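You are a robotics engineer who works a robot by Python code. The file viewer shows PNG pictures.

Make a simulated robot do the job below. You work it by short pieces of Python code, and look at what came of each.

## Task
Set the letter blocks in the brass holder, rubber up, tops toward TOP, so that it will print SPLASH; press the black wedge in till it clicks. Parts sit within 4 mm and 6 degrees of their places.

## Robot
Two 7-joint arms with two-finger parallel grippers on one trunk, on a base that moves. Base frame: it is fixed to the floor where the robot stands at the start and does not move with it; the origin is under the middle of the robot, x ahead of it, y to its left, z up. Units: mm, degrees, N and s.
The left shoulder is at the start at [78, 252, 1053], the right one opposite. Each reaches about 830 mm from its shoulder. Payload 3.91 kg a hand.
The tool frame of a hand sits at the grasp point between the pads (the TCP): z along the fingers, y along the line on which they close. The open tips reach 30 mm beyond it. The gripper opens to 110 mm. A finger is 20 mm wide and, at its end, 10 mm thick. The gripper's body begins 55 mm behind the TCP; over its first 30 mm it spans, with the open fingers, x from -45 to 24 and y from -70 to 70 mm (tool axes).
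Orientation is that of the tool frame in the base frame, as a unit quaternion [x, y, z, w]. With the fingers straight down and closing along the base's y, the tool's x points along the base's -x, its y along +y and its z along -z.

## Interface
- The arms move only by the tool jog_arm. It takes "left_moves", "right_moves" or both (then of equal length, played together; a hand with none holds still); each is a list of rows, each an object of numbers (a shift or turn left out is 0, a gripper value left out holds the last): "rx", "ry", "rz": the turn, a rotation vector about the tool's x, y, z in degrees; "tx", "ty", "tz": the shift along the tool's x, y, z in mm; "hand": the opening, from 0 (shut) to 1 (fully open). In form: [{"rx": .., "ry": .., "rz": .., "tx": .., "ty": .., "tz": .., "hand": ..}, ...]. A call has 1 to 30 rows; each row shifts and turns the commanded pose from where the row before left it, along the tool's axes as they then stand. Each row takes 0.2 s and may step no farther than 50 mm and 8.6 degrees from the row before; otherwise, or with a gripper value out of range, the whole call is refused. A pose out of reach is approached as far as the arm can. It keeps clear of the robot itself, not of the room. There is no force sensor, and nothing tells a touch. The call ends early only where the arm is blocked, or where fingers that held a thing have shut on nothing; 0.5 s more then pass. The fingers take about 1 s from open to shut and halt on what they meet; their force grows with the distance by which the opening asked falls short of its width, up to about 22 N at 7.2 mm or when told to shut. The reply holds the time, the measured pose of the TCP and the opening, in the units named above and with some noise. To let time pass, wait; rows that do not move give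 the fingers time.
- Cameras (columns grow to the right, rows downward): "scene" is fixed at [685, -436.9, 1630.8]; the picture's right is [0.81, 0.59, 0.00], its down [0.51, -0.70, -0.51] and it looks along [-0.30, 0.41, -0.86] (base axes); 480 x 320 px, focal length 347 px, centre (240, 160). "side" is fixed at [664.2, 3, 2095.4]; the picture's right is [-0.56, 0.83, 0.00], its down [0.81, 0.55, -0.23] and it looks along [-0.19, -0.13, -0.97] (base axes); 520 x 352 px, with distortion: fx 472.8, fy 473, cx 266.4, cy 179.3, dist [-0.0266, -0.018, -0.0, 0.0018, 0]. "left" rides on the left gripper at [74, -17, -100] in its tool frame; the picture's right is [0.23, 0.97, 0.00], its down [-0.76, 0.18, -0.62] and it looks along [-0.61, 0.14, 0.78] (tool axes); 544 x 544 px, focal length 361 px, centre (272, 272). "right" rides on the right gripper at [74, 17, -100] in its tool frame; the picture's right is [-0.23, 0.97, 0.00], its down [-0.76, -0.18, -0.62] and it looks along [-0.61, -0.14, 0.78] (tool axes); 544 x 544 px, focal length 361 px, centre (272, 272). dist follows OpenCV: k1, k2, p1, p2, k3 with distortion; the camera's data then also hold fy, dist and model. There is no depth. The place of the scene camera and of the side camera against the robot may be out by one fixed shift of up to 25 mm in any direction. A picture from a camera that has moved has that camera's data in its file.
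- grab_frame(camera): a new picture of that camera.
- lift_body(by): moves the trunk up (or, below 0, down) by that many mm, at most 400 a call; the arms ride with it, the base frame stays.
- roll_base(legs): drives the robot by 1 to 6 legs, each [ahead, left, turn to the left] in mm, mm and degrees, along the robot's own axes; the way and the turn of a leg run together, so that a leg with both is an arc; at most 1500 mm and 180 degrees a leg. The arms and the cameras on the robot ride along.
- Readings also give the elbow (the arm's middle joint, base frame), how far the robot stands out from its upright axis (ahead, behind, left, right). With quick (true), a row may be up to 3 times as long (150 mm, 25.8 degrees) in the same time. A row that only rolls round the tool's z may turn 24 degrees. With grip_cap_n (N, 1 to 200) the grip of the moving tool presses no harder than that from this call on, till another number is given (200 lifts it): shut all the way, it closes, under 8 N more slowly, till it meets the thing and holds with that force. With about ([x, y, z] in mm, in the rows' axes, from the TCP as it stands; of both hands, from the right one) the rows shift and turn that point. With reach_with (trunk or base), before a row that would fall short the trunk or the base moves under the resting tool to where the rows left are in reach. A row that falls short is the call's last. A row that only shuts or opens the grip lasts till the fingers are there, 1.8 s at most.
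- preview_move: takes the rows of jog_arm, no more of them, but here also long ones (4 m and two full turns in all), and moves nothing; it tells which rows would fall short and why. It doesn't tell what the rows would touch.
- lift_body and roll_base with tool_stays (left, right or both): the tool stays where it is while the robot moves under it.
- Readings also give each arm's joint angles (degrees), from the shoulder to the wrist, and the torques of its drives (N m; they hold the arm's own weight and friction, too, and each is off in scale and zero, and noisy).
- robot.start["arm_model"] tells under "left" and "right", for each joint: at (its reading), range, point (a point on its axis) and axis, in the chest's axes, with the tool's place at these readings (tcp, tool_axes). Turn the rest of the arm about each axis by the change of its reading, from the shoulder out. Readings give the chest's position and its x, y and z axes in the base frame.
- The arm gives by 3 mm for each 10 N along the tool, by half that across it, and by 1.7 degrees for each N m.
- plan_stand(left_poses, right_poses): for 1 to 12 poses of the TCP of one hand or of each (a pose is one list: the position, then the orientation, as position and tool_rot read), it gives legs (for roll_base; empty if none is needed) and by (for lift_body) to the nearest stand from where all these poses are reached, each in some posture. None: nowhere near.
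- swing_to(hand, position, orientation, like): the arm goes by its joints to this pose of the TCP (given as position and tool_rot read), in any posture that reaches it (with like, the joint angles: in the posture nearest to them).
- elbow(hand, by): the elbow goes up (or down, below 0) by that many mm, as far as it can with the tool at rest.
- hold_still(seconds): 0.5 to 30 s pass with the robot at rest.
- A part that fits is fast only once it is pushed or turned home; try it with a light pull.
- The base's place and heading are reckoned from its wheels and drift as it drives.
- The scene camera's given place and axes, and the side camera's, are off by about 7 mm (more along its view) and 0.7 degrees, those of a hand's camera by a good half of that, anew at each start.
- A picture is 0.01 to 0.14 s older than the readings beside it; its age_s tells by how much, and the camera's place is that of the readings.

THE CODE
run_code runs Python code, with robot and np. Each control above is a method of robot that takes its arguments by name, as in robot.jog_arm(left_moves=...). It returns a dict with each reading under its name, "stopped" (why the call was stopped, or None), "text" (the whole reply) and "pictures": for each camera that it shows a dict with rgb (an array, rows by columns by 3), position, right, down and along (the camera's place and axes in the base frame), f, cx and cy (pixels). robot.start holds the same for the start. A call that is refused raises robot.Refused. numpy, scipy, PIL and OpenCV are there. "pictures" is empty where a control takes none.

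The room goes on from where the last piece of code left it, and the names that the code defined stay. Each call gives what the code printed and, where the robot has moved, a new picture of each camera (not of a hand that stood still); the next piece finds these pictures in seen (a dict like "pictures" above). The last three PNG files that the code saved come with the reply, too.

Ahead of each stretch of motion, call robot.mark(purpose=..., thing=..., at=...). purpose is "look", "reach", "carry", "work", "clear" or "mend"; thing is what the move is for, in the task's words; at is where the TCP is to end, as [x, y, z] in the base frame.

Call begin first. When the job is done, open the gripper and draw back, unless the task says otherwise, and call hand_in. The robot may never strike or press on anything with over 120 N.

Request:
begin()

```text
The code runs in /workdir/runs/start0.
time: 0.0
left_position: [358.0, 72.6, 1149.3]
left_tool_rot: [-0.001, 1.0, 0.0, 0.0]
left_gripper_width: 109.6
left_joint angles: [147.4, 21.1, -64.6, 104.7, 123.9, -114.1, 96.4]
left_joint torques: [13.59, -0.91, 5.45, -3.11, 0.04, -0.2, 0.01]
left_elbow: [364.3, 347.1, 1199.7]
right_position: [364.9, -231.1, 1106.5]
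right_tool_rot: [0.0, 1.0, 0.0, 0.0]
right_gripper_width: 110.3
right_joint angles: [144.9, 50.8, -67.9, 119.0, -55.8, 115.2, -101.0]
right_joint torques: [11.27, -2.24, 4.95, -4.34, 0.07, -0.02, 0.07]
right_elbow: [287.6, -492.7, 1152.5]
trunk travel left (down, up): [-316.0, 199.0]
robot x, y, heading: [1.1, -0.8, -0.2]
stands out: [440.0, 313.0, 415.0, 565.0]
chest position: [61.8, -0.1, 1064.4]
chest axes: [[0.8409, 0.0, -0.5413], [0.0, 1.0, 0.0], [0.5413, 0.0, 0.8409]]
at 0 s; pictures: scene, right, left, side
```

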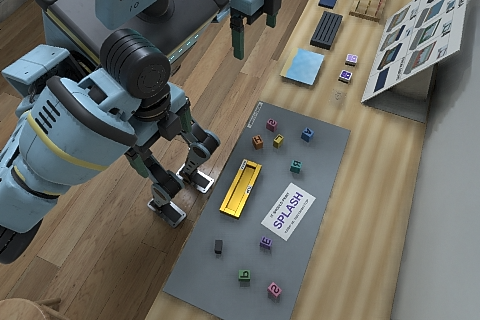

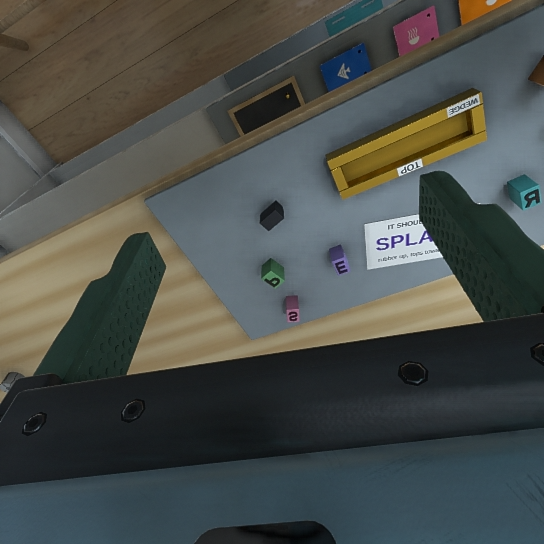

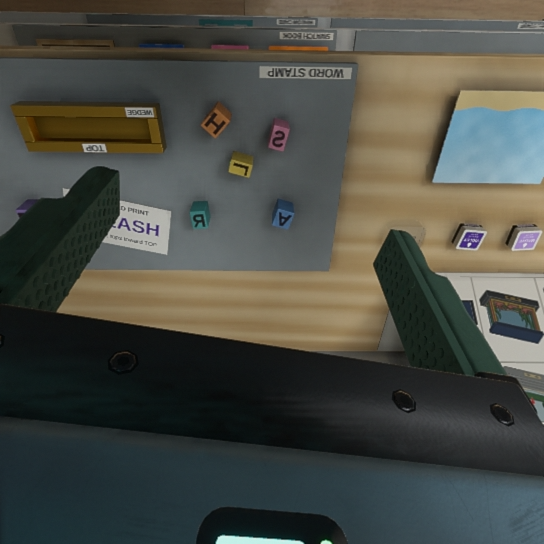

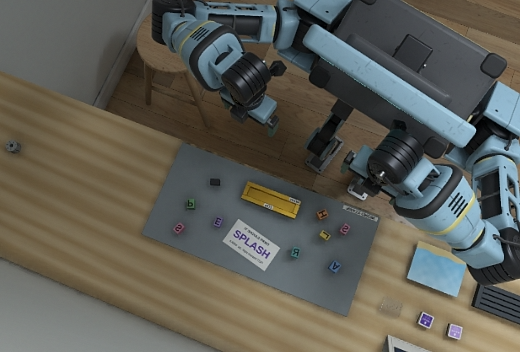

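```python
import cv2, os
from PIL import Image
S=robot.start
print(S.keys())
for k,p in S['pictures'].items():
    print(k,{a:(b if a!='rgb' else b.shape) for a,b in p.items()})
def crop(p,box,s,name):
    im=Image.fromarray(p['rgb'] if isinstance(p,dict) else p).crop(box)
    im=im.resize((int(im.width*s),int(im.height*s)),Image.BICUBIC); im.save(name)
P0=S['pictures']
crop(P0['left'],(0,60,330,280),4,'a.png')
crop(P0['right'],(230,60,544,340),4,'b.png')
crop(P0['side'],(160,160,370,290),6,'c.png')
print(S['arm_model'])
```

```text
dict_keys(['stopped', 'text', 'time', 'left_position', 'left_tool_rot', 'left_gripper_width', 'left_joint angles', 'left_joint torques', 'left_elbow', 'right_position', 'right_tool_rot', 'right_gripper_width', 'right_joint angles', 'right_joint torques', 'right_elbow', 'trunk travel left (down, up)', 'robot x, y, heading', 'stands out', 'chest position', 'chest axes', 'pictures', 'arm_model'])
scene {'position': array([ 685. , -436.9, 1630.8]), 'right': array([0.8068, 0.5909, 0.    ]), 'down': array([ 0.5098, -0.6961, -0.5055]), 'along': array([-0.2987,  0.4078, -0.8628]), 'f': 347.2, 'cx': 240.0, 'cy': 160.0, 'age_s': 0.032, 'rgb': (320, 480, 3)}
right {'position': array([ 291.9, -213.8, 1207. ]), 'right': array([ 0.2272,  0.9739, -0.0023]), 'down': array([ 0.7624, -0.1763,  0.6226]), 'along': array([ 0.6059, -0.1432, -0.7825]), 'f': 361.1, 'cx': 272.0, 'cy': 272.0, 'age_s': 0.015, 'rgb': (544, 544, 3)}
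left {'position': array([ 284. ,   55.1, 1250.8]), 'right': array([-2.266e-01,  9.740e-01, -1.000e-04]), 'down': array([0.7603, 0.1769, 0.625 ]), 'along': array([ 0.6088,  0.1416, -0.7806]), 'f': 361.1, 'cx': 272.0, 'cy': 272.0, 'age_s': 0.046, 'rgb': (544, 544, 3)}
side {'position': array([ 664.2,    3. , 2095.4]), 'right': array([-0.5611,  0.8278,  0.    ]), 'down': array([ 0.8057,  0.5462, -0.2292]), 'along': array([-0.1897, -0.1286, -0.9734]), 'f': 472.8, 'cx': 266.4, 'cy': 179.3, 'fy': 473.0, 'dist': array([-0.0266, -0.018 , -0.    ,  0.0018,  0.    ]), 'model': 'radial', 'age_s': 0.026, 'rgb': (352, 520, 3)}
{'left': {'at': [147.39, 21.11, -64.63, 104.72, 123.89, -114.15, 96.38], 'range': [[-66.0, 170.0], [-23.0, 147.0], [-147.0, 147.0], [2.0, 144.0], [-164.0, 164.0], [-115.0, 115.0], [-172.0, 172.0]], 'point': [[20.0, 182.0, 0.0], [20.0, 252.0, 0.0], [70.2, 288.0, 78.5], [181.7, 346.6, 276.7], [164.7, 261.4, 331.7], [100.5, 72.0, 392.1], [130.3, 72.0, 345.8]], 'axis': [[0.0, -1.0, 0.0], [-0.8424, 0.0, 0.5389], [-0.5028, -0.3601, -0.7859], [0.8443, -0.3997, -0.357], [0.3072, 0.9068, -0.2888], [-0.8353, 0.1115, -0.5383], [-0.5417, 0.0001, 0.8406]], 'slides': [False, False, False, False, False, False, False], 'tcp': [203.5, 72.0, 232.3], 'tool_axes': [[-0.8406, 0.0005, -0.5417], [0.0004, 1.0, 0.0002], [0.5417, -0.0001, -0.8406]]}, 'right': {'at': [144.86, 50.77, -67.87, 119.04, -55.8, 115.16, -100.98], 'range': [[-66.0, 170.0], [-23.0, 147.0], [-147.0, 147.0], [2.0, 144.0], [-164.0, 164.0], [-115.0, 115.0], [-172.0, 172.0]], 'point': [[20.0, -182.0, 0.0], [20.0, -252.0, 0.0], [56.3, -329.3, 51.6], [144.3, -492.2, 196.2], [147.0, -416.7, 265.9], [129.3, -231.2, 360.2], [159.0, -231.1, 314.0]], 'axis': [[0.0, -1.0, 0.0], [0.8178, 0.0, -0.5755], [0.364, -0.7746, 0.5172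], [-0.9255, -0.2382, 0.2945], [-0.085, 0.8882, 0.4515], [-0.8255, 0.191, -0.5311], [0.5411, 0.0005, -0.8409]], 'slides': [False, False, False, False, False, False, False], 'tcp': [232.1, -231.1, 200.4], 'tool_axes': [[-0.8409, 0.0007, -0.5411], [0.0003, 1.0, 0.0008], [0.5411, 0.0005, -0.8409]]}}
at 0 s; pictures: a.png, b.png, c.png
```

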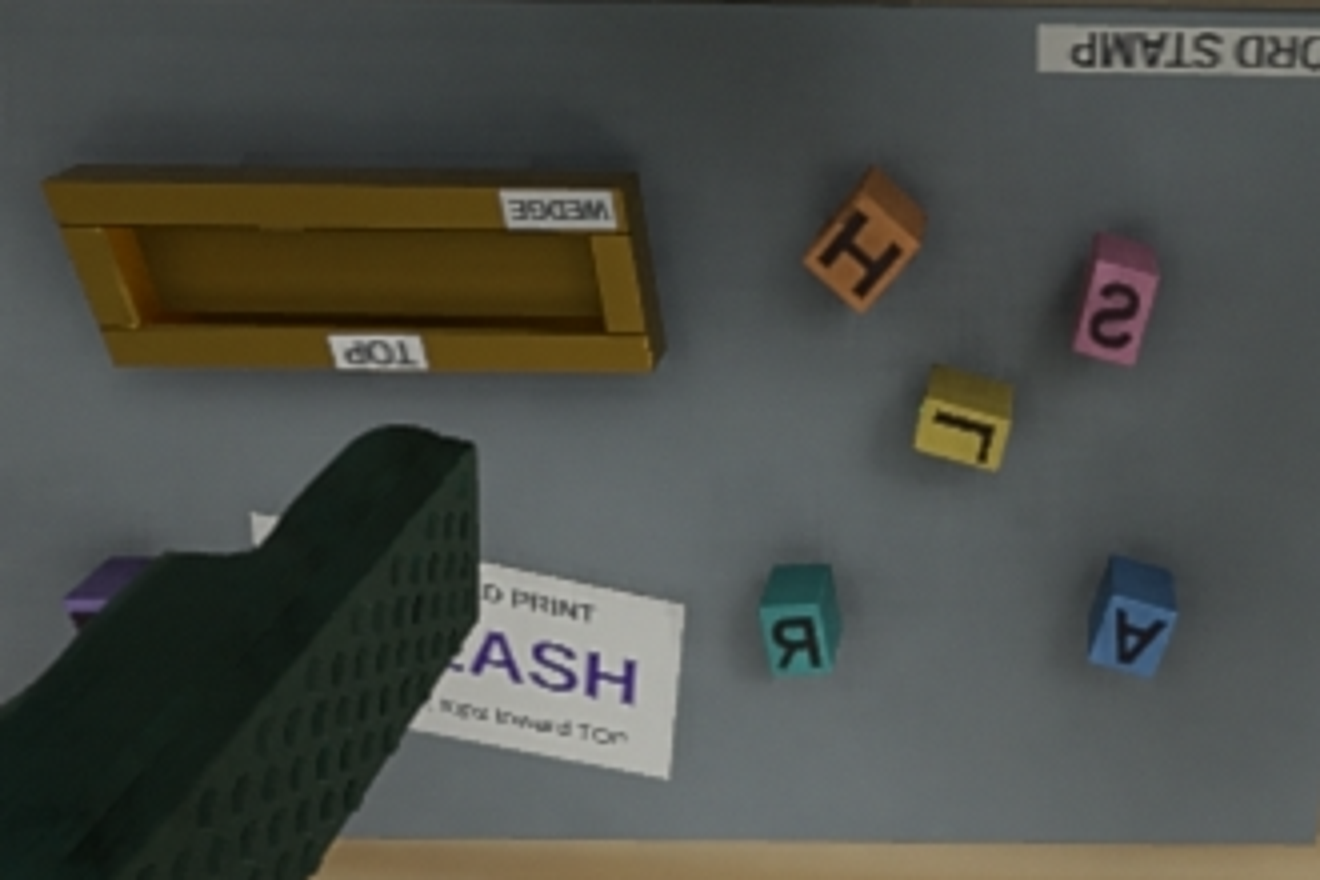

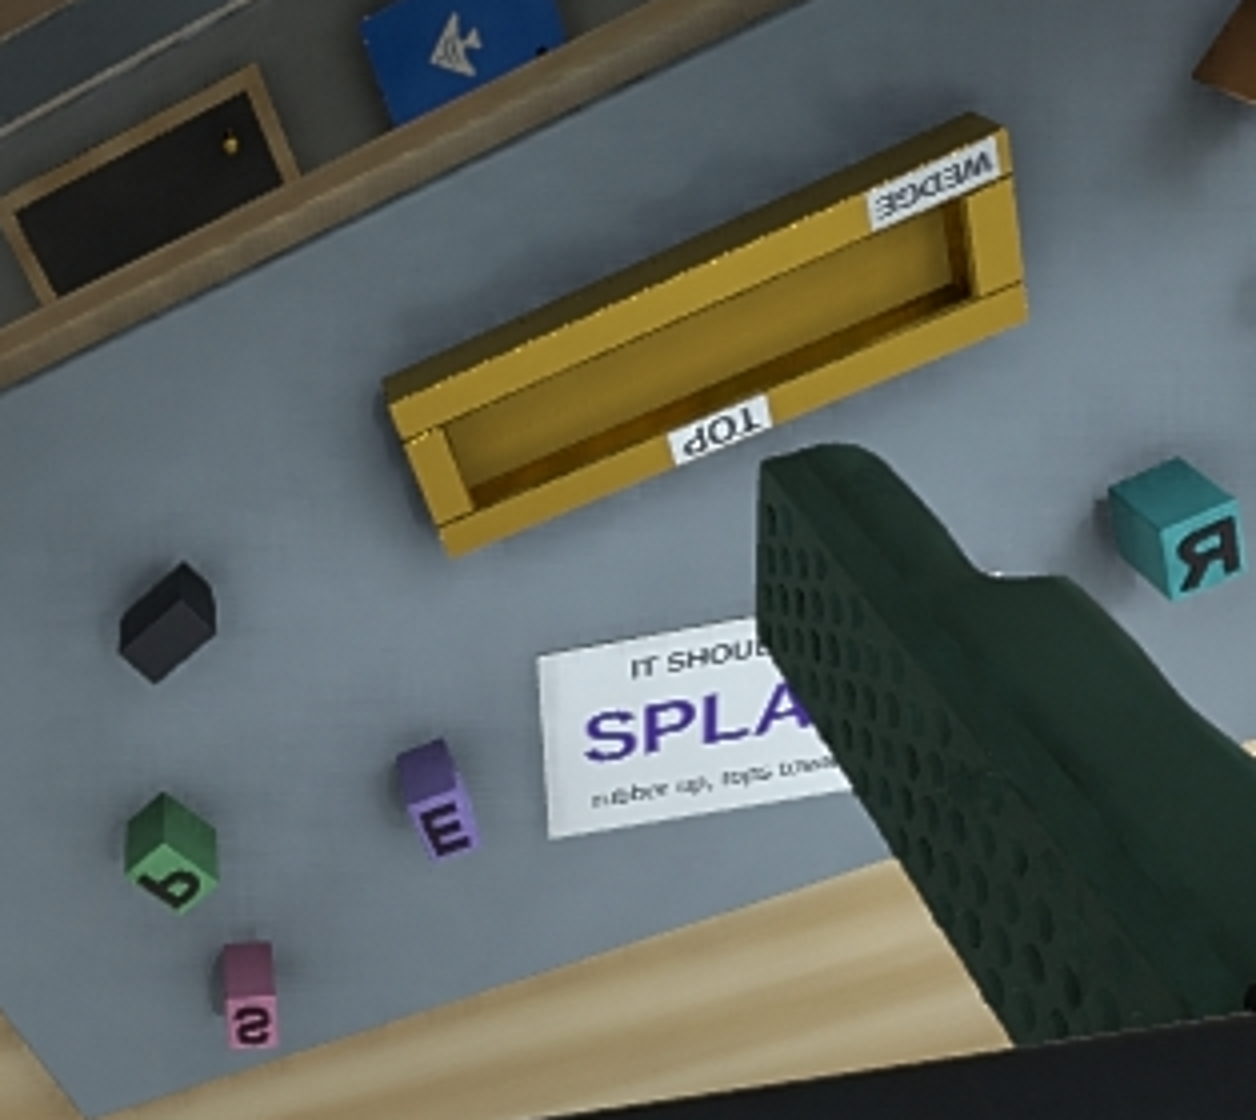

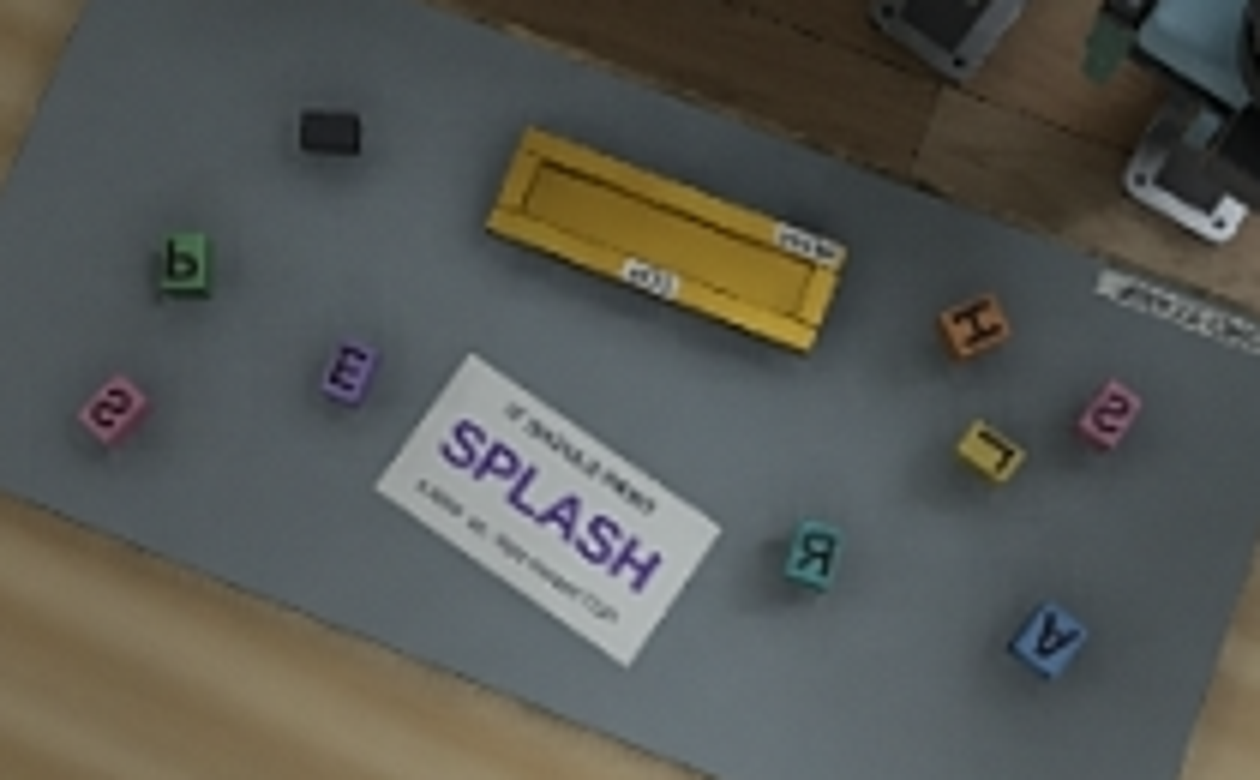

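```python
from scipy.spatial.transform import Rotation as Rot
from scipy.optimize import least_squares
def avg(cam,n=6):
    fs=[];rs=[]
    for i in range(n):
        r=robot.grab_frame(camera=cam); fs.append(r['pictures'][cam]); rs.append(r)
    p=dict(fs[0]); p['rgb']=np.mean([f['rgb'].astype(float) for f in fs],0).round().astype(np.uint8)
    for k in ['position','right','down','along']:
        p[k]=np.mean([f[k] for f in fs],0)
    p['r']=rs[-1]
    for h in ['left','right']:
        p[h+'_pos']=np.mean([r[h+'_position'] for r in rs],0)
        p[h+'_R']=Rot.from_quat([r[h+'_tool_rot'] for r in rs]).mean().as_matrix()
        p[h+'_w']=np.mean([r[h+'_gripper_width'] for r in rs])
    p['cam']=cam
    p['sd']=np.std([f['position'] for f in fs],0)
    return p
A={c:avg(c,8) for c in ['scene','side','left','right']}
for c in A: print(c,A[c]['position'],A[c]['sd'],A[c]['r']['time'])
print(A['left']['r']['text'])
def gcrop(p,box,s,name,step=10,gam=1.0,pts=None,lines=None):
    rgb=p['rgb'] if isinstance(p,dict) else p
    x0,y0,x1,y1=box
    im=cv2.resize(rgb[y0:y1,x0:x1],None,fx=s,fy=s,interpolation=cv2.INTER_CUBIC)
    im=(255*(im/255.)**gam).astype(np.uint8).copy()
    T=lambda u,v:(int(round((u-x0+.5)*s-.5)),int(round((v-y0+.5)*s-.5)))
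    if step:
        for x in range((x0//step+1)*step,x1,step):
            X=T(x,0)[0]; cv2.line(im,(X,0),(X,8),(255,255,0),1); cv2.putText(im,str(x),(X-12,20),0,0.35,(255,255,0),1)
        for y in range((y0//step+1)*step,y1,step):
            Y=T(0,y)[1]; cv2.line(im,(0,Y),(8,Y),(255,255,0),1); cv2.putText(im,str(y),(10,Y+4),0,0.35,(255,255,0),1)
    if pts is not None:
        for u,v in pts: cv2.circle(im,T(u,v),3,(255,0,0),1)
    if lines is not None:
        for a,b in lines: cv2.line(im,T(*a),T(*b),(255,0,0),1,cv2.LINE_AA)
    Image.fromarray(im).save(name)
gcrop(A['left'],(0,85,180,175),8,'a.png',gam=.7)
gcrop(A['right'],(315,80,495,210),8,'b.png',gam=.8)
gcrop(A['scene'],(190,105,330,310),6,'c.png',gam=.8)
```

```text
Traceback (most recent call last):
  File "code2", line 19, in <module>
    A={c:avg(c,8) for c in ['scene','side','left','right']}
         ~~~^^^^^
  File "code2", line 13, in avg
    p[h+'_pos']=np.mean([r[h+'_position'] for r in rs],0)
                         ~^^^^^^^^^^^^^^^
KeyError: 'left_position'
at 0 s; pictures: none, as the robot has not moved
```

```python
r=robot.grab_frame(camera='left'); print({k:v for k,v in r.items() if k!='pictures'}); print({k:v for k,v in r['pictures']['left'].items() if k!='rgb'})
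print([a for a in dir(robot) if not a.startswith('_')])
def avg(cam,n=6):
    fs=[robot.grab_frame(camera=cam)['pictures'][cam] for i in range(n)]
    p=dict(fs[0]); p['rgb']=np.mean([f['rgb'].astype(float) for f in fs],0).round().astype(np.uint8)
    for k in ['position','right','down','along']:
        p[k]=np.mean([f[k] for f in fs],0)
    p['cam']=cam
    p['sd']=np.std([f['position'] for f in fs],0)
    p['noise']=np.std([f['rgb'].astype(float) for f in fs],0).mean()
    return p
A={c:avg(c,8) for c in ['scene','side','left','right']}
for c in A: print(c,A[c]['position'],A[c]['sd'],A[c]['noise'])
def gcrop(p,box,s,name,step=10,gam=1.0,pts=None,lines=None):
    rgb=p['rgb'] if isinstance(p,dict) else p
    x0,y0,x1,y1=box
    im=cv2.resize(rgb[y0:y1,x0:x1],None,fx=s,fy=s,interpolation=cv2.INTER_CUBIC)
    im=(255*(im/255.)**gam).astype(np.uint8).copy()
    T=lambda u,v:(int(round((u-x0+.5)*s-.5)),int(round((v-y0+.5)*s-.5)))
    if step:
        for x in range((x0//step+1)*step,x1,step):
            X=T(x,0)[0]; cv2.line(im,(X,0),(X,8),(255,255,0),1); cv2.putText(im,str(x),(X-12,20),0,0.35,(255,255,0),1)
        for y in range((y0//step+1)*step,y1,step):
            Y=T(0,y)[1]; cv2.line(im,(0,Y),(8,Y),(255,255,0),1); cv2.putText(im,str(y),(10,Y+4),0,0.35,(255,255,0),1)
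    if pts is not None:
        for u,v in pts: cv2.circle(im,T(u,v),3,(255,0,0),1)
    if lines is not None:
        for a,b in lines: cv2.line(im,T(*a),T(*b),(255,0,0),1,cv2.LINE_AA)
    Image.fromarray(im).save(name)
gcrop(A['left'],(0,85,180,175),8,'a.png',gam=.7)
gcrop(A['right'],(315,80,495,210),8,'b.png',gam=.8)
gcrop(A['scene'],(190,105,330,310),6,'c.png',gam=.8)
```

```text
{'stopped': None, 'text': 'taken', 'taken': ''}
{'position': array([ 284. ,   55.1, 1250.8]), 'right': array([-2.266e-01,  9.740e-01, -1.000e-04]), 'down': array([0.7603, 0.1769, 0.625 ]), 'along': array([ 0.6088,  0.1416, -0.7806]), 'f': 361.1, 'cx': 272.0, 'cy': 272.0, 'age_s': 0.046}
['Refused', 'start']
scene [ 685.  -436.9 1630.8] [0.00000000e+00 5.68434189e-14 2.27373675e-13] 0.7481967336659702
side [ 664.2    3.  2095.4] [1.13686838e-13 0.00000000e+00 0.00000000e+00] 0.6905753607276686
left [ 284.    55.1 1250.8] [0.00000000e+00 7.10542736e-15 0.00000000e+00] 2.9435000742282025
right [ 291.9 -213.8 1207. ] [5.68434189e-14 2.84217094e-14 0.00000000e+00] 3.24044993048668
at 0 s; pictures: a.png, b.png, c.png
```

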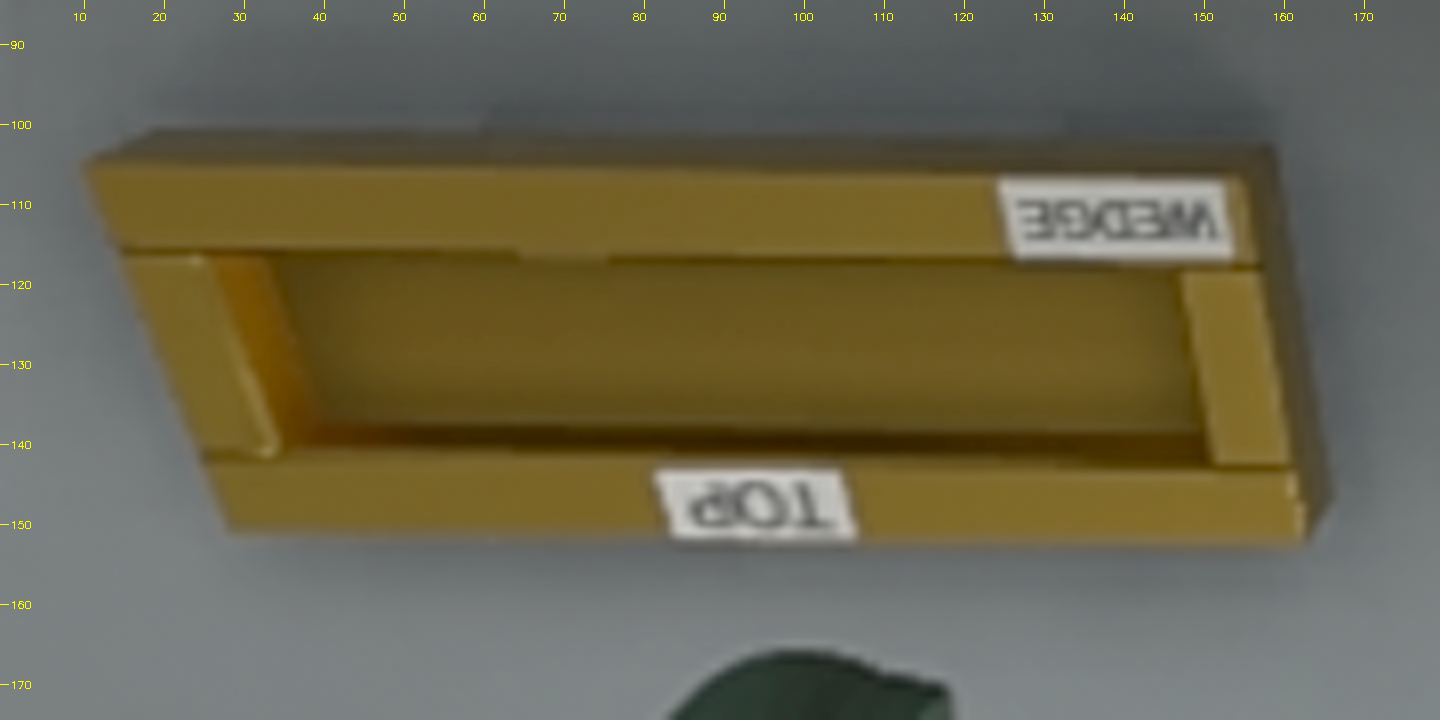

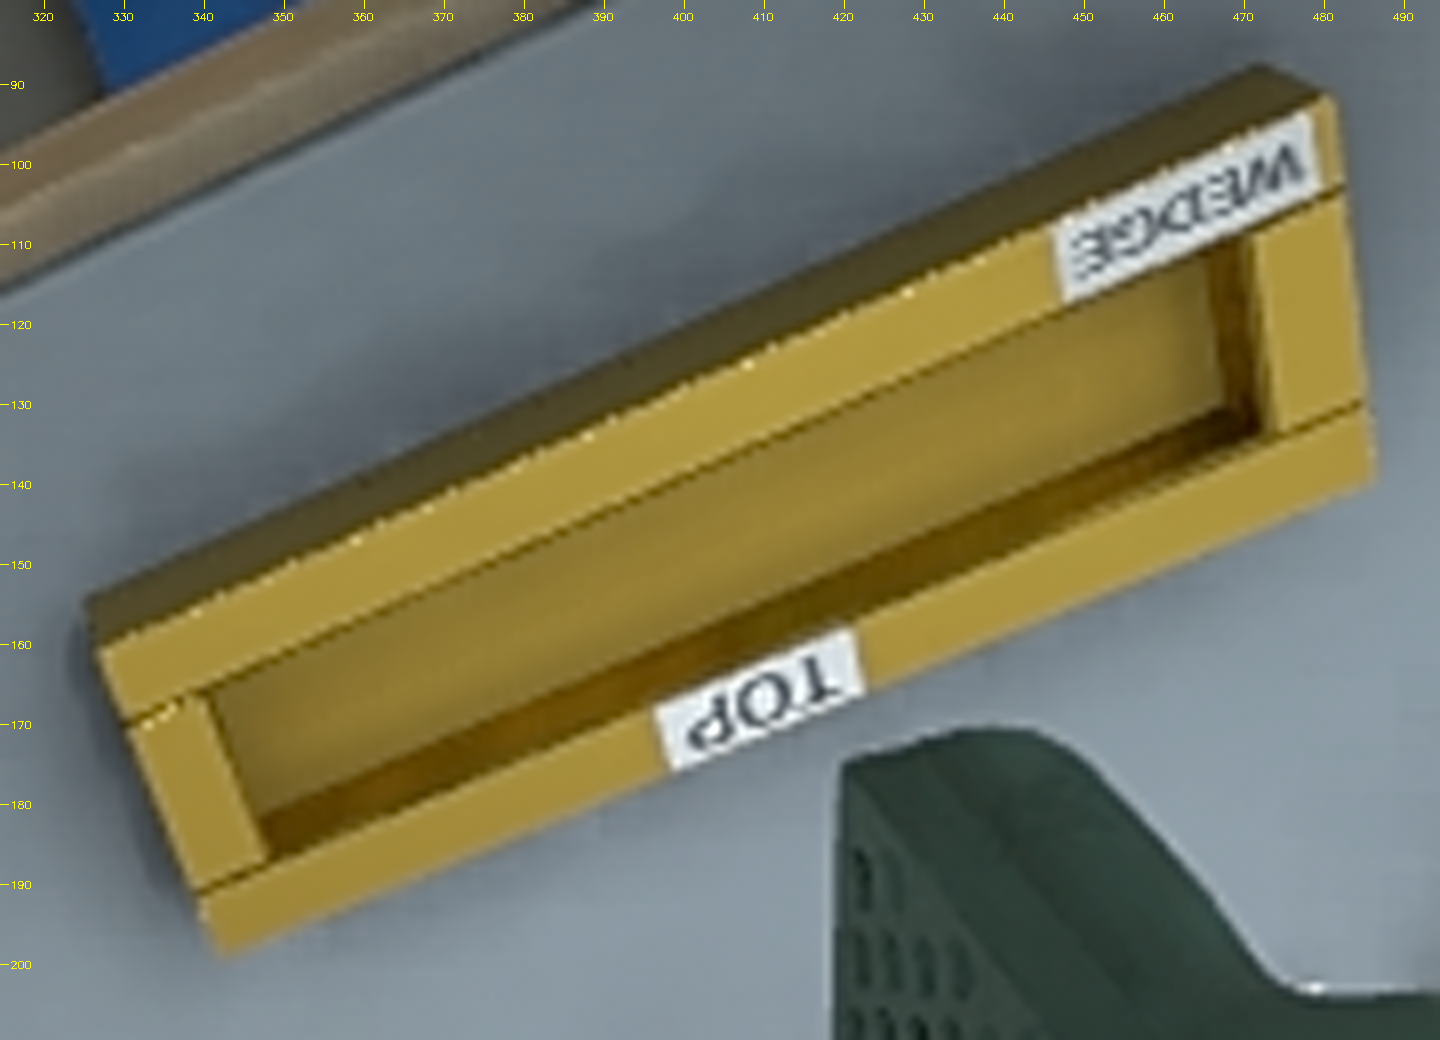

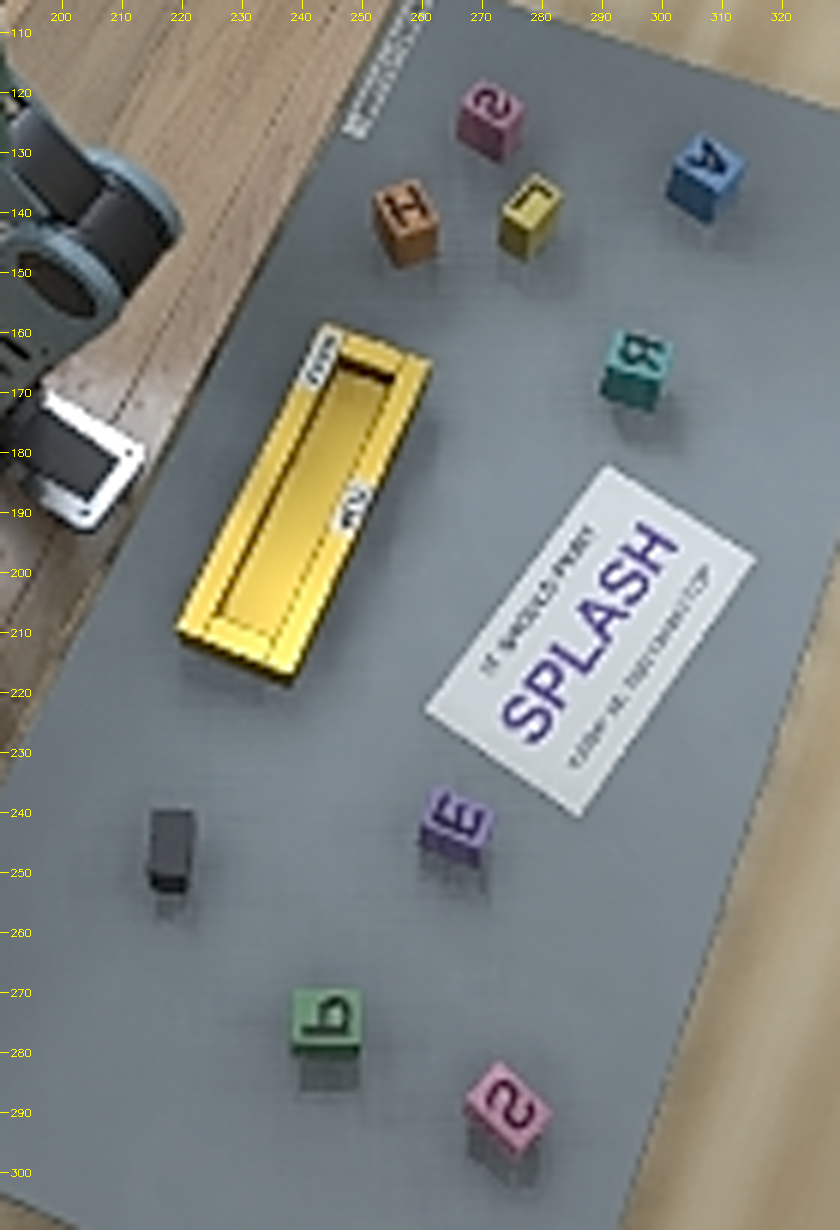

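```python
gcrop(A['left'],(160,95,310,260),8,'a.png',gam=.7)
gcrop(A['right'],(245,190,385,345),8,'b.png',gam=.6)
gcrop(A['side'],(165,165,360,285),8,'c.png',gam=.7)
```

```text
at 0 s; pictures: a.png, b.png, c.png
```

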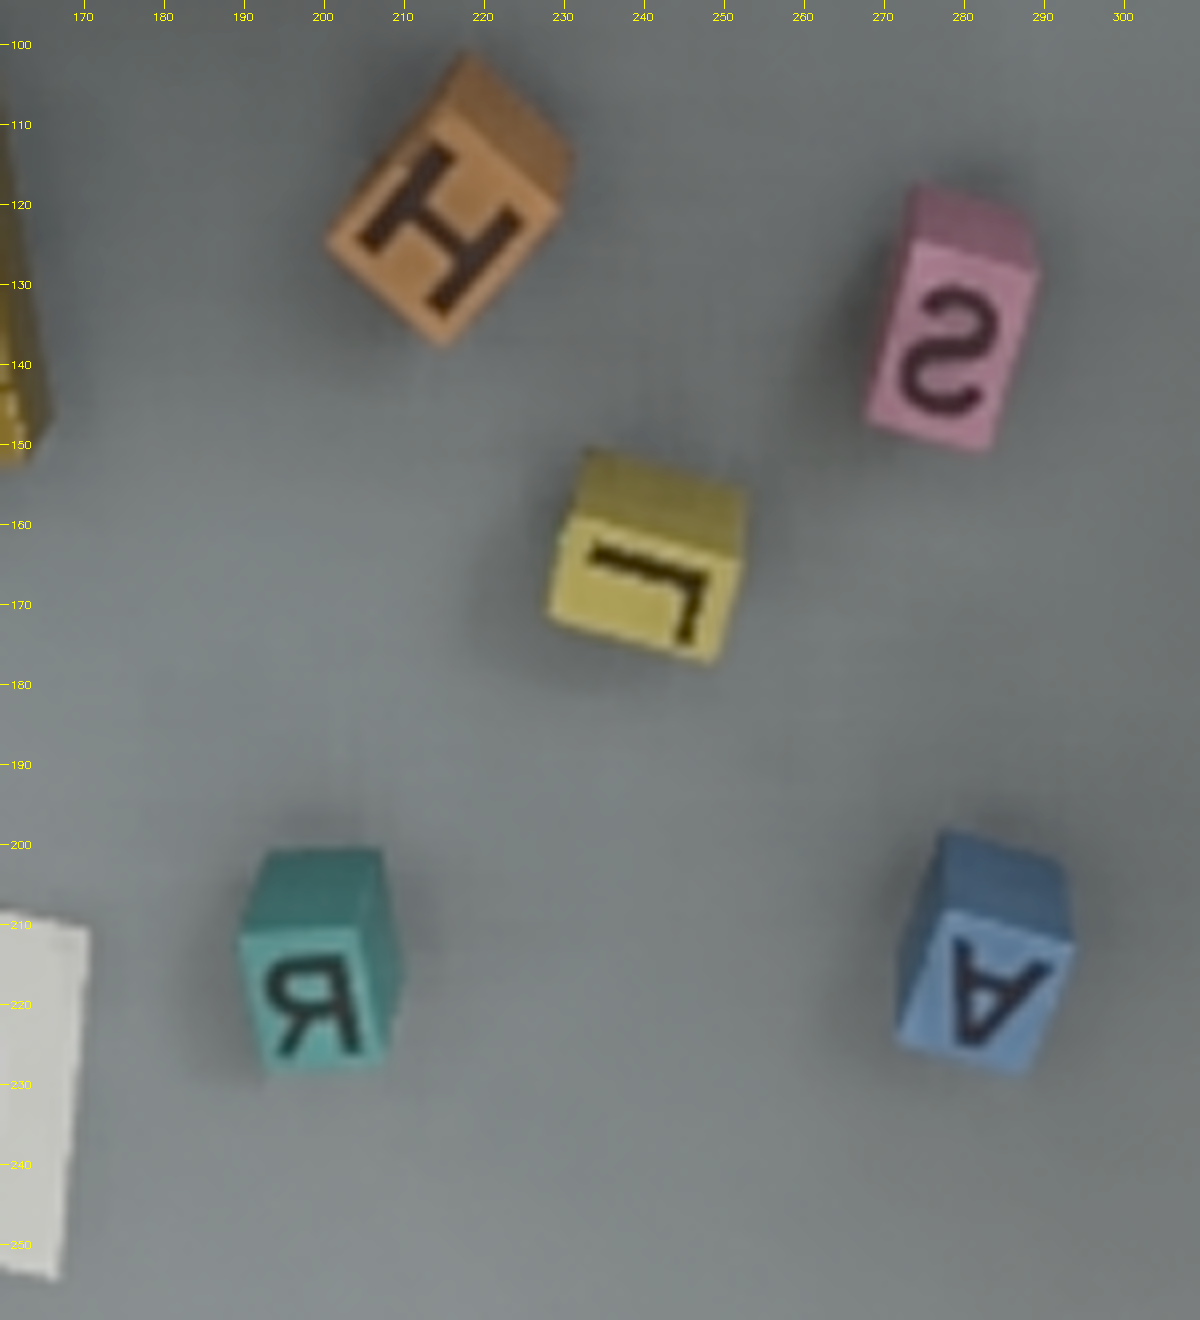

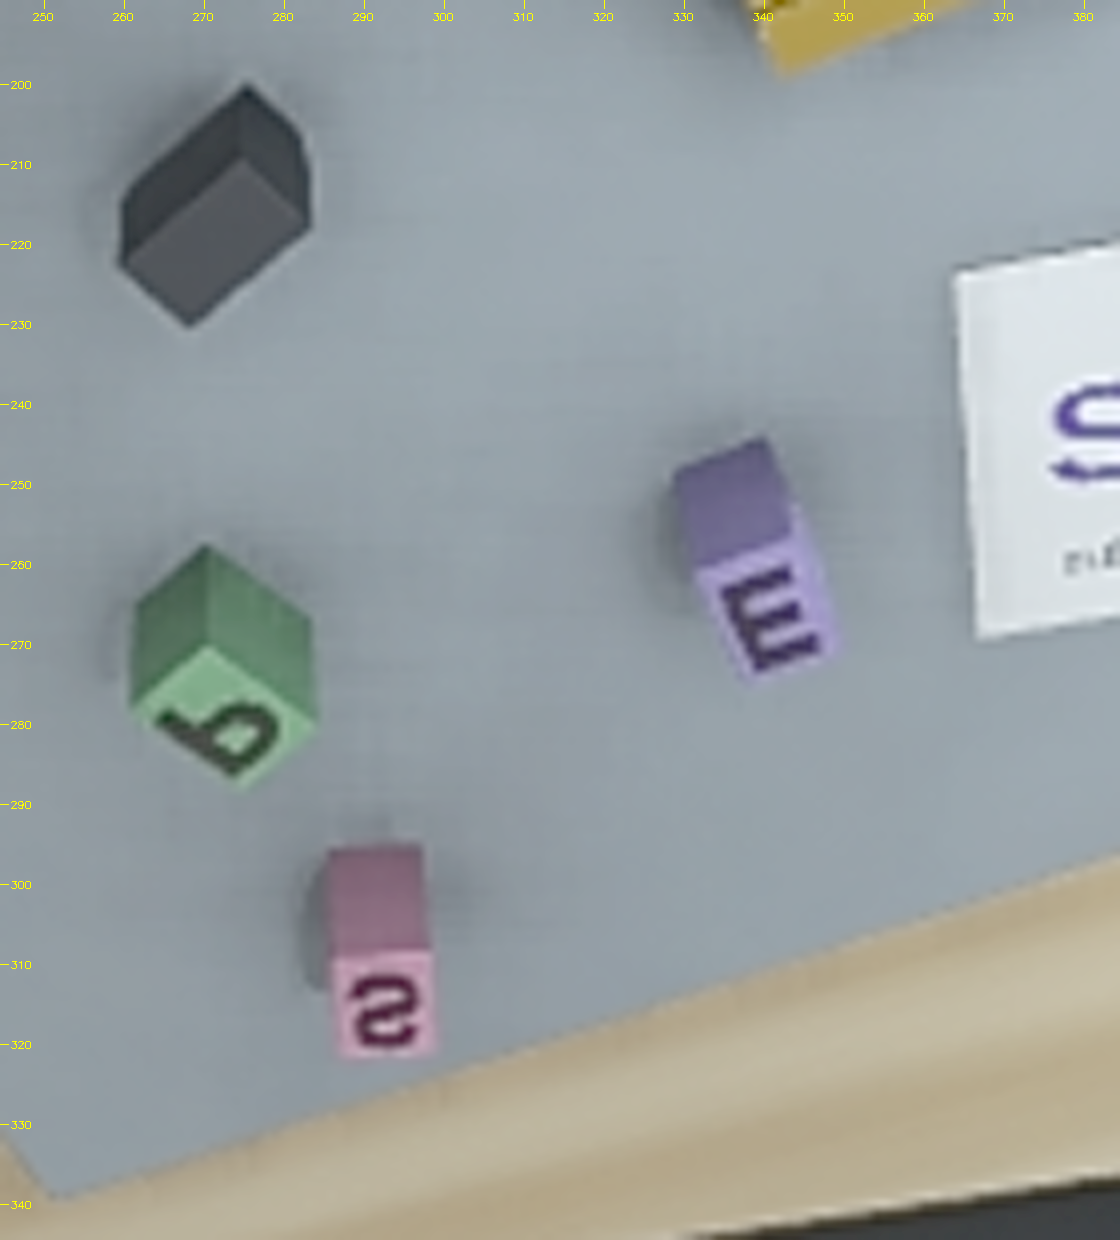

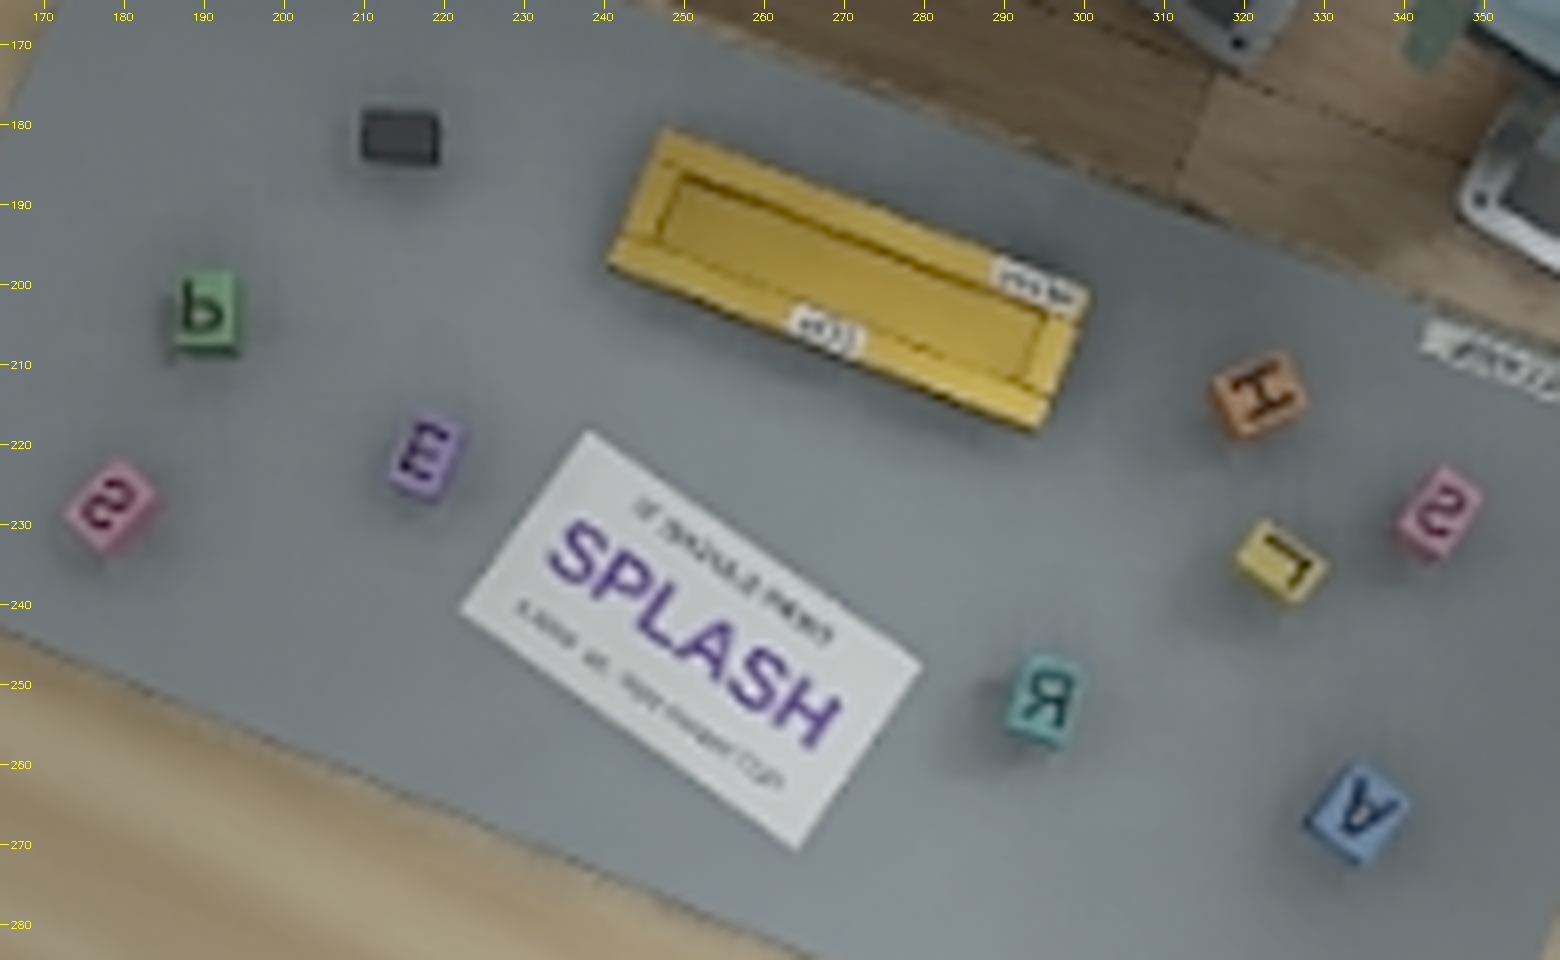

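```python
def cp(box,s,X,Y): return (box[0]+(X+.5)/s-.5, box[1]+(Y+.5)/s-.5)
VIEWS={'scene0':A['scene'],'side0':A['side'],'left0':A['left'],'right0':A['right']}
par={}; prior={}
def addp(n,v,sd=None):
    par[n]=float(v)
    if sd: prior[n]=(float(v),sd)
for c,(sp,sr) in {'scene':(12,.6),'side':(12,.6),'left':(2.5,.3),'right':(2.5,.3)}.items():
    for i in range(3): addp(f'{c}_t{i}',0,sp); addp(f'{c}_r{i}',0,sr)
def campose(vn,P):
    p=VIEWS[vn] if isinstance(vn,str) else vn; c=p['cam']
    if 'Rn' not in p: p['Rn']=Rot.from_matrix(np.array([p['right'],p['down'],p['along']]).T).as_matrix()
    R=p['Rn']
    t=p['position']+R@np.array([P[f'{c}_t{i}'] for i in range(3)])
    rv=np.array([P[f'{c}_r{i}'] for i in range(3)])
    if isinstance(vn,str) and vn+'_dt0' in P:
        t=t+np.array([P[f'{vn}_dt{i}'] for i in range(3)]); rv=rv+np.array([P[f'{vn}_dr{i}'] for i in range(3)])
    return t,R@cv2.Rodrigues(np.radians(rv))[0],p
def proj(vn,X,P=None,cp_=None):
    t,R,p=cp_ or campose(vn,P or par)
    q=(np.atleast_2d(X)-t)@R; x=q[:,0]/q[:,2]; y=q[:,1]/q[:,2]
    if 'dist' in p:
        k1,k2,p1,p2,k3=p['dist']; r2=x*x+y*y; d=1+k1*r2+k2*r2*r2
        x,y=x*d+2*p1*x*y+p2*(r2+2*x*x), y*d+p1*(r2+2*y*y)+2*p2*x*y
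    return np.c_[p['f']*x+p['cx']-.5,p.get('fy',p['f'])*y+p['cy']-.5]
def ray(vn,uv,P=None):
    t,R,p=campose(vn,P or par)
    x=(uv[0]+.5-p['cx'])/p['f']; y=(uv[1]+.5-p['cy'])/p['f']
    return t,R@np.array([x,y,1])
def onz(vn,uv,z,P=None):
    t,d=ray(vn,uv,P); return t+d*(z-t[2])/d[2]
def tri(l):
    M=0;b=0
    for vn,uv in l:
        t,d=ray(vn,uv); d/=np.linalg.norm(d); Q=np.eye(3)-np.outer(d,d); M=M+Q; b=b+Q@t
    return np.linalg.solve(M,b)
L1=lambda X,Y:cp((0,85),8,X,Y); R1=lambda X,Y:cp((315,80),8,X,Y); SC=lambda X,Y:cp((190,105),6,X,Y); SD=lambda X,Y:cp((165,165),8,X,Y)
L2=lambda X,Y:cp((160,95),8,X,Y); R2=lambda X,Y:cp((245,190),8,X,Y)
hl=[(84,163),(1243,176),(1306,543),(230,531)]; hr=[(99,652),(1333,94),(1376,481),(224,959)]
hs=[(177,629),(326,322),(433,360),(294,674)]; hd=[(666,128),(1091,286),(1040,430),(608,260)]
np.set_printoptions(precision=2,suppress=True,linewidth=160)
for i in range(4):
    print(tri([('left0',L1(*hl[i])),('right0',R1(*hr[i]))]),tri([('scene0',SC(*hs[i])),('side0',SD(*hd[i]))]))
BT={'H':('left0',L2,[(447,106),(562,209),(444,349),(324,241)]),
'S1':('left0',L2,[(914,238),(1039,270),(990,452),(866,420)]),
'L':('left0',L2,[(569,512),(741,556),(716,665),(547,616)]),
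'A':('left0',L2,[(946,909),(1073,944),(1024,1077),(897,1042)]),
'R':('left0',L2,[(239,934),(357,927),(387,1066),(268,1073)]),
'W':('right0',R2,[(242,158),(312,227),(189,329),(118,263)]),
'P':('right0',R2,[(208,645),(318,721),(242,790),(131,709)]),
'S2':('right0',R2,[(331,957),(433,950),(437,1055),(338,1059)]),
'E':('right0',R2,[(696,570),(796,538),(840,656),(745,686)])}
z=tri([('left0',L1(*hl[0])),('right0',R1(*hr[0]))])[2]+10
for k,(v,f,l) in BT.items():
    X=np.array([onz(v,f(*a),z) for a in l]); print(k,X.mean(0),np.linalg.norm(X-np.roll(X,-1,0),axis=1))
```

```text
[ 444.88 -191.25  842.55] [ 449.95 -202.67  827.62]
[412.36 -42.6  839.94] [415.88 -51.06 835.43]
[460.43 -32.09 840.61] [465.74 -38.59 834.82]
[ 491.89 -180.36  844.27] [ 500.75 -191.77  833.06]
H [411.28  23.1  852.55] [18.96 25.27 20.38 24.72]
S1 [411.16  92.56 852.55] [17.28 25.4  17.83 25.2 ]
L [454.46  57.57 852.55] [24.92 17.01 25.28 15.98]
A [508.25 121.75 852.55] [20.83 25.31 21.53 25.08]
R [533.61  18.39 852.55] [18.57 25.32 19.38 25.36]
W [ 494.39 -261.99  852.55] [14.68 24.14 14.81 24.17]
P [ 578.9  -280.04  852.55] [23.36 18.96 24.64 17.88]
S2 [ 648.67 -267.71  852.55] [17.44 25.79 17.44 25.14]
E [ 577.59 -193.17  852.55] [15.77 24.87 15.44 25.  ]
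at 0 s; pictures: none, as the robot has not moved
```

```python
addp('zm',826)
for n,v in dict(hx=452,hy=-111,hyaw=12.3,hL=152,hW=48.5,hH=16,iL=132,iW=27,fl=4).items(): addp(n,v)
addp('bD',25); addp('bH',26); addp('W_D',24); addp('W_H',24); addp('W_wb',12)
yaw0={'H':-30,'S1':0,'L':-60,'A':0,'R':200,'W':-55,'P':34,'S2':-10,'E':10}
for k,(v,f,l) in BT.items():
    X=np.array([onz(v,f(*a),z) for a in l]); e=X-np.roll(X,-1,0); n=np.linalg.norm(e,axis=1)
    i=0 if n[0]+n[2]>n[1]+n[3] else 1
    d=e[i]-e[i+2]; yw=np.degrees(np.arctan2(d[1],d[0])); yw=yaw0[k]+((yw-yaw0[k]+90)%180-90)
    addp(k+'_x',X[:,0].mean()); addp(k+'_y',X[:,1].mean()); addp(k+'_yaw',yw); addp(k+'_w',(n[1-i]+n[3-i])/2)
def Rz(a):
    a=np.radians(a); return np.array([[np.cos(a),-np.sin(a),0],[np.sin(a),np.cos(a),0],[0,0,1]])
def mpt(key,P):
    o=key[0]
    if o=='ho': return np.array([P['hx'],P['hy'],P['zm']])+Rz(P['hyaw'])@np.array([key[1]*P['hW']/2,key[2]*P['hL']/2,key[3]*P['hH']])
    if o=='hi': return np.array([P['hx'],P['hy'],P['zm']])+Rz(P['hyaw'])@np.array([key[1]*P['iW']/2,key[2]*P['iL']/2,P['hH'] if key[3] else P['fl']])
    if o=='pt': return np.array([P[key[1]+'_x'],P[key[1]+'_y'],P['zm']])
    b=o.split('@')[0]
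    D,H=(P['W_D'],P['W_H']) if b=='W' else (P['bD'],P['bH'])
    w=P['W_wb'] if (b=='W' and key[3]==0) else P[b+'_w']
    z0=P['zm']+(P['fl'] if '@' in o else 0)+P.get(o+'_dz',0)
    return np.array([P[o+'_x'],P[o+'_y'],z0])+Rz(P[o+'_yaw'])@np.array([key[1]*D/2,key[2]*w/2,key[3]*H])
OBS=[]
def addobs(vn,o,top,uv,sd=.4):
    ks=[(o,a,b,top) for a in(-1,1) for b in(-1,1)]
    d=[np.linalg.norm(proj(vn,mpt(k,par))[0]-uv) for k in ks]; OBS.append((vn,ks[int(np.argmin(d))],np.array(uv),sd))
order=[(-1,-1),(-1,1),(1,1),(1,-1)]
for vn,f,l in [('left0',L1,hl),('right0',R1,hr),('scene0',SC,hs),('side0',SD,hd)]:
    for s,a in zip(order,l): OBS.append((vn,('ho',*s,1),np.array(f(*a)),.4))
for a in [(160,128),(1275,145),(1335,503)]: addobs('left0','ho',0,L1(*a))
for a in [(82,601),(1262,62)]: addobs('right0','ho',0,R1(*a))
for a in [(203,254),(1180,268),(1214,466),(278,459)]: addobs('left0','hi',1,L1(*a))
for a in [(204,690),(1254,233),(1277,436),(270,861)]: addobs('right0','hi',1,R1(*a))
addobs('right0','hi',0,R1(1226,405)); addobs('left0','hi',0,L1(322,422),.8)
for k,(v,f,l) in BT.items():
    for a in l: addobs(v,k,1,f(*a))
BB={'H':[(470,50),(577,155)],'S1':[(917,178),(1027,207)],'L':[(586,447),(748,489)],'A':[(942,826),(1062,862)],'R':[(268,850),(381,846)],
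'W':[(247,84),(301,135),(123,201)],'P':[(207,543),(312,621),(135,605)],'S2':[(327,851),(422,844)],'E':[(671,472),(765,435)]}
for k,l in BB.items():
    for a in l: addobs(BT[k][0],k,0,BT[k][1](*a))
RB=lambda X,Y:cp((230,60),4,X,Y)
for a in [(1160,535),(1236,499),(1245,571),(1174,603)]: addobs('right0','R',1,RB(*a),.7)
for a in [(1108,487),(1178,457)]: addobs('right0','R',0,RB(*a),.7)
for k,a in dict(H=(1259,393),S1=(1441,513),L=(1281,561),A=(1361,808),R=(1047,697),W=(400,134),P=(205,306),S2=(109,505),E=(426,453)).items(): OBS.append(('side0',(k,0,0,1),np.array(SD(*a)),.4))
for k,a in dict(H=(406,203),S1=(493,104),L=(532,201),A=(708,157),R=(641,352),W=(172,842),P=(326,1016),S2=(509,1106),E=(458,817)).items(): OBS.append(('scene0',(k,0,0,1),np.array(SC(*a)),.4))
cards={'c1':[('side0',SD(588,429)),('scene0',SC(424,710)),('right0',R2(954,272))],'c2':[('side0',SD(923,666)),('scene0',SC(609,464)),('left0',L2(90,929))],
'c3':[('side0',SD(797,851)),('scene0',SC(757,560)),('left0',L2(58,1279))],'c4':[('side0',SD(459,610)),('scene0',SC(580,817)),('right0',R2(979,639))]}
for k,l in cards.items():
    X=onz(*l[-1],826); addp(k+'_x',X[0]); addp(k+'_y',X[1])
    for vn,uv in l: OBS.append((vn,('pt',k),np.array(uv),.4))
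EXTRA=[]
def solve(show=True):
    names=list(par)
    def res(x):
        P=dict(zip(names,x)); cps={v:campose(v,P) for v in VIEWS}
        r=[(proj(vn,mpt(k,P),cp_=cps[vn])[0]-uv)/sd for vn,k,uv,sd in OBS]
        r+= [np.atleast_1d(f(P)).ravel() for f in EXTRA]
        r.append([(P[n]-m)/s for n,(m,s) in prior.items()])
        return np.concatenate(r)
    s=least_squares(res,[par[n] for n in names],loss='soft_l1',f_scale=2.,max_nfev=25)
    par.update(zip(names,s.x)); global SDV,COV,NAMES
    COV=np.linalg.pinv(s.jac.T@s.jac); NAMES=names; SDV=dict(zip(names,np.sqrt(np.diag(COV))))
    print('rms',np.sqrt(np.mean(s.fun**2)))
    for i,(vn,k,uv,sd) in enumerate(OBS):
        if np.linalg.norm(s.fun[2*i:2*i+2])>3: print('out',vn,k,s.fun[2*i:2*i+2]*sd)
    if show: print('; '.join(f'{n} {par[n]:.2f}±{SDV[n]:.2f}' for n in names if show is True or any(n.startswith(t) for t in show)))
solve()
```

```text
rms 0.589599789114211
out right0 ('W', 1, -1, 0) [ 0.59 -1.11]
scene_t0 2.92±5.96; scene_r0 -0.27±0.37; scene_t1 -12.12±6.48; scene_r1 0.07±0.36; scene_t2 13.08±6.16; scene_r2 0.67±0.27; side_t0 2.61±8.90; side_r0 -0.17±0.39; side_t1 -0.66±8.57; side_r1 0.30±0.40; side_t2 1.38±8.56; side_r2 0.10±0.22; left_t0 1.34±2.31; left_r0 0.32±0.20; left_t1 0.48±2.03; left_r1 0.29±0.21; left_t2 1.51±1.95; left_r2 -0.13±0.18; right_t0 -2.58±2.46; right_r0 0.08±0.19; right_t1 0.64±2.05; right_r1 0.03±0.19; right_t2 -0.88±1.96; right_r2 0.12±0.18; zm 815.10±4.68; hx 455.20±2.51; hy -111.31±2.23; hyaw 12.62±0.21; hL 155.32±1.46; hW 50.22±0.53; hH 18.53±0.48; iL 133.49±1.28; iW 27.25±0.40; fl 4.62±0.93; bD 25.48±0.30; bH 27.98±0.41; W_D 25.73±0.53; W_H 24.28±0.83; W_wb 11.79±0.70; H_x 412.53±2.32; H_y 25.21±2.36; H_yaw -31.29±0.73; H_w 19.93±0.41; S1_x 411.95±2.37; S1_y 96.06±2.73; S1_yaw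 -0.94±0.79; S1_w 17.43±0.44; L_x 456.38±2.57; L_y 60.62±2.56; L_yaw -92.23±0.84; L_w 16.47±0.51; A_x 510.47±2.97; A_y 126.11±3.03; A_yaw -3.66±0.85; A_w 21.40±0.50; R_x 536.78±3.08; R_y 21.08±2.48; R_yaw 197.19±0.73; R_w 19.05±0.39; W_x 501.29±2.86; W_y -266.04±2.90; W_yaw -58.70±0.94; W_w 15.21±0.56; P_x 586.18±3.48; P_y -284.16±3.11; P_yaw 34.00±0.93; P_w 18.43±0.52; S2_x 657.77±4.08; S2_y -271.55±3.12; S2_yaw -8.75±1.02; S2_w 17.78±0.51; E_x 584.91±3.42; E_y -194.85±2.62; E_yaw 10.93±0.93; E_w 16.16±0.46; c1_x 546.14±3.15; c1_y -157.40±2.47; c2_x 548.80±3.19; c2_y -19.33±2.43; c3_x 623.57±3.76; c3_y -20.61±2.55; c4_x 621.04±3.73; c4_y -158.55±2.58
at 0 s; pictures: none, as the robot has not moved
```

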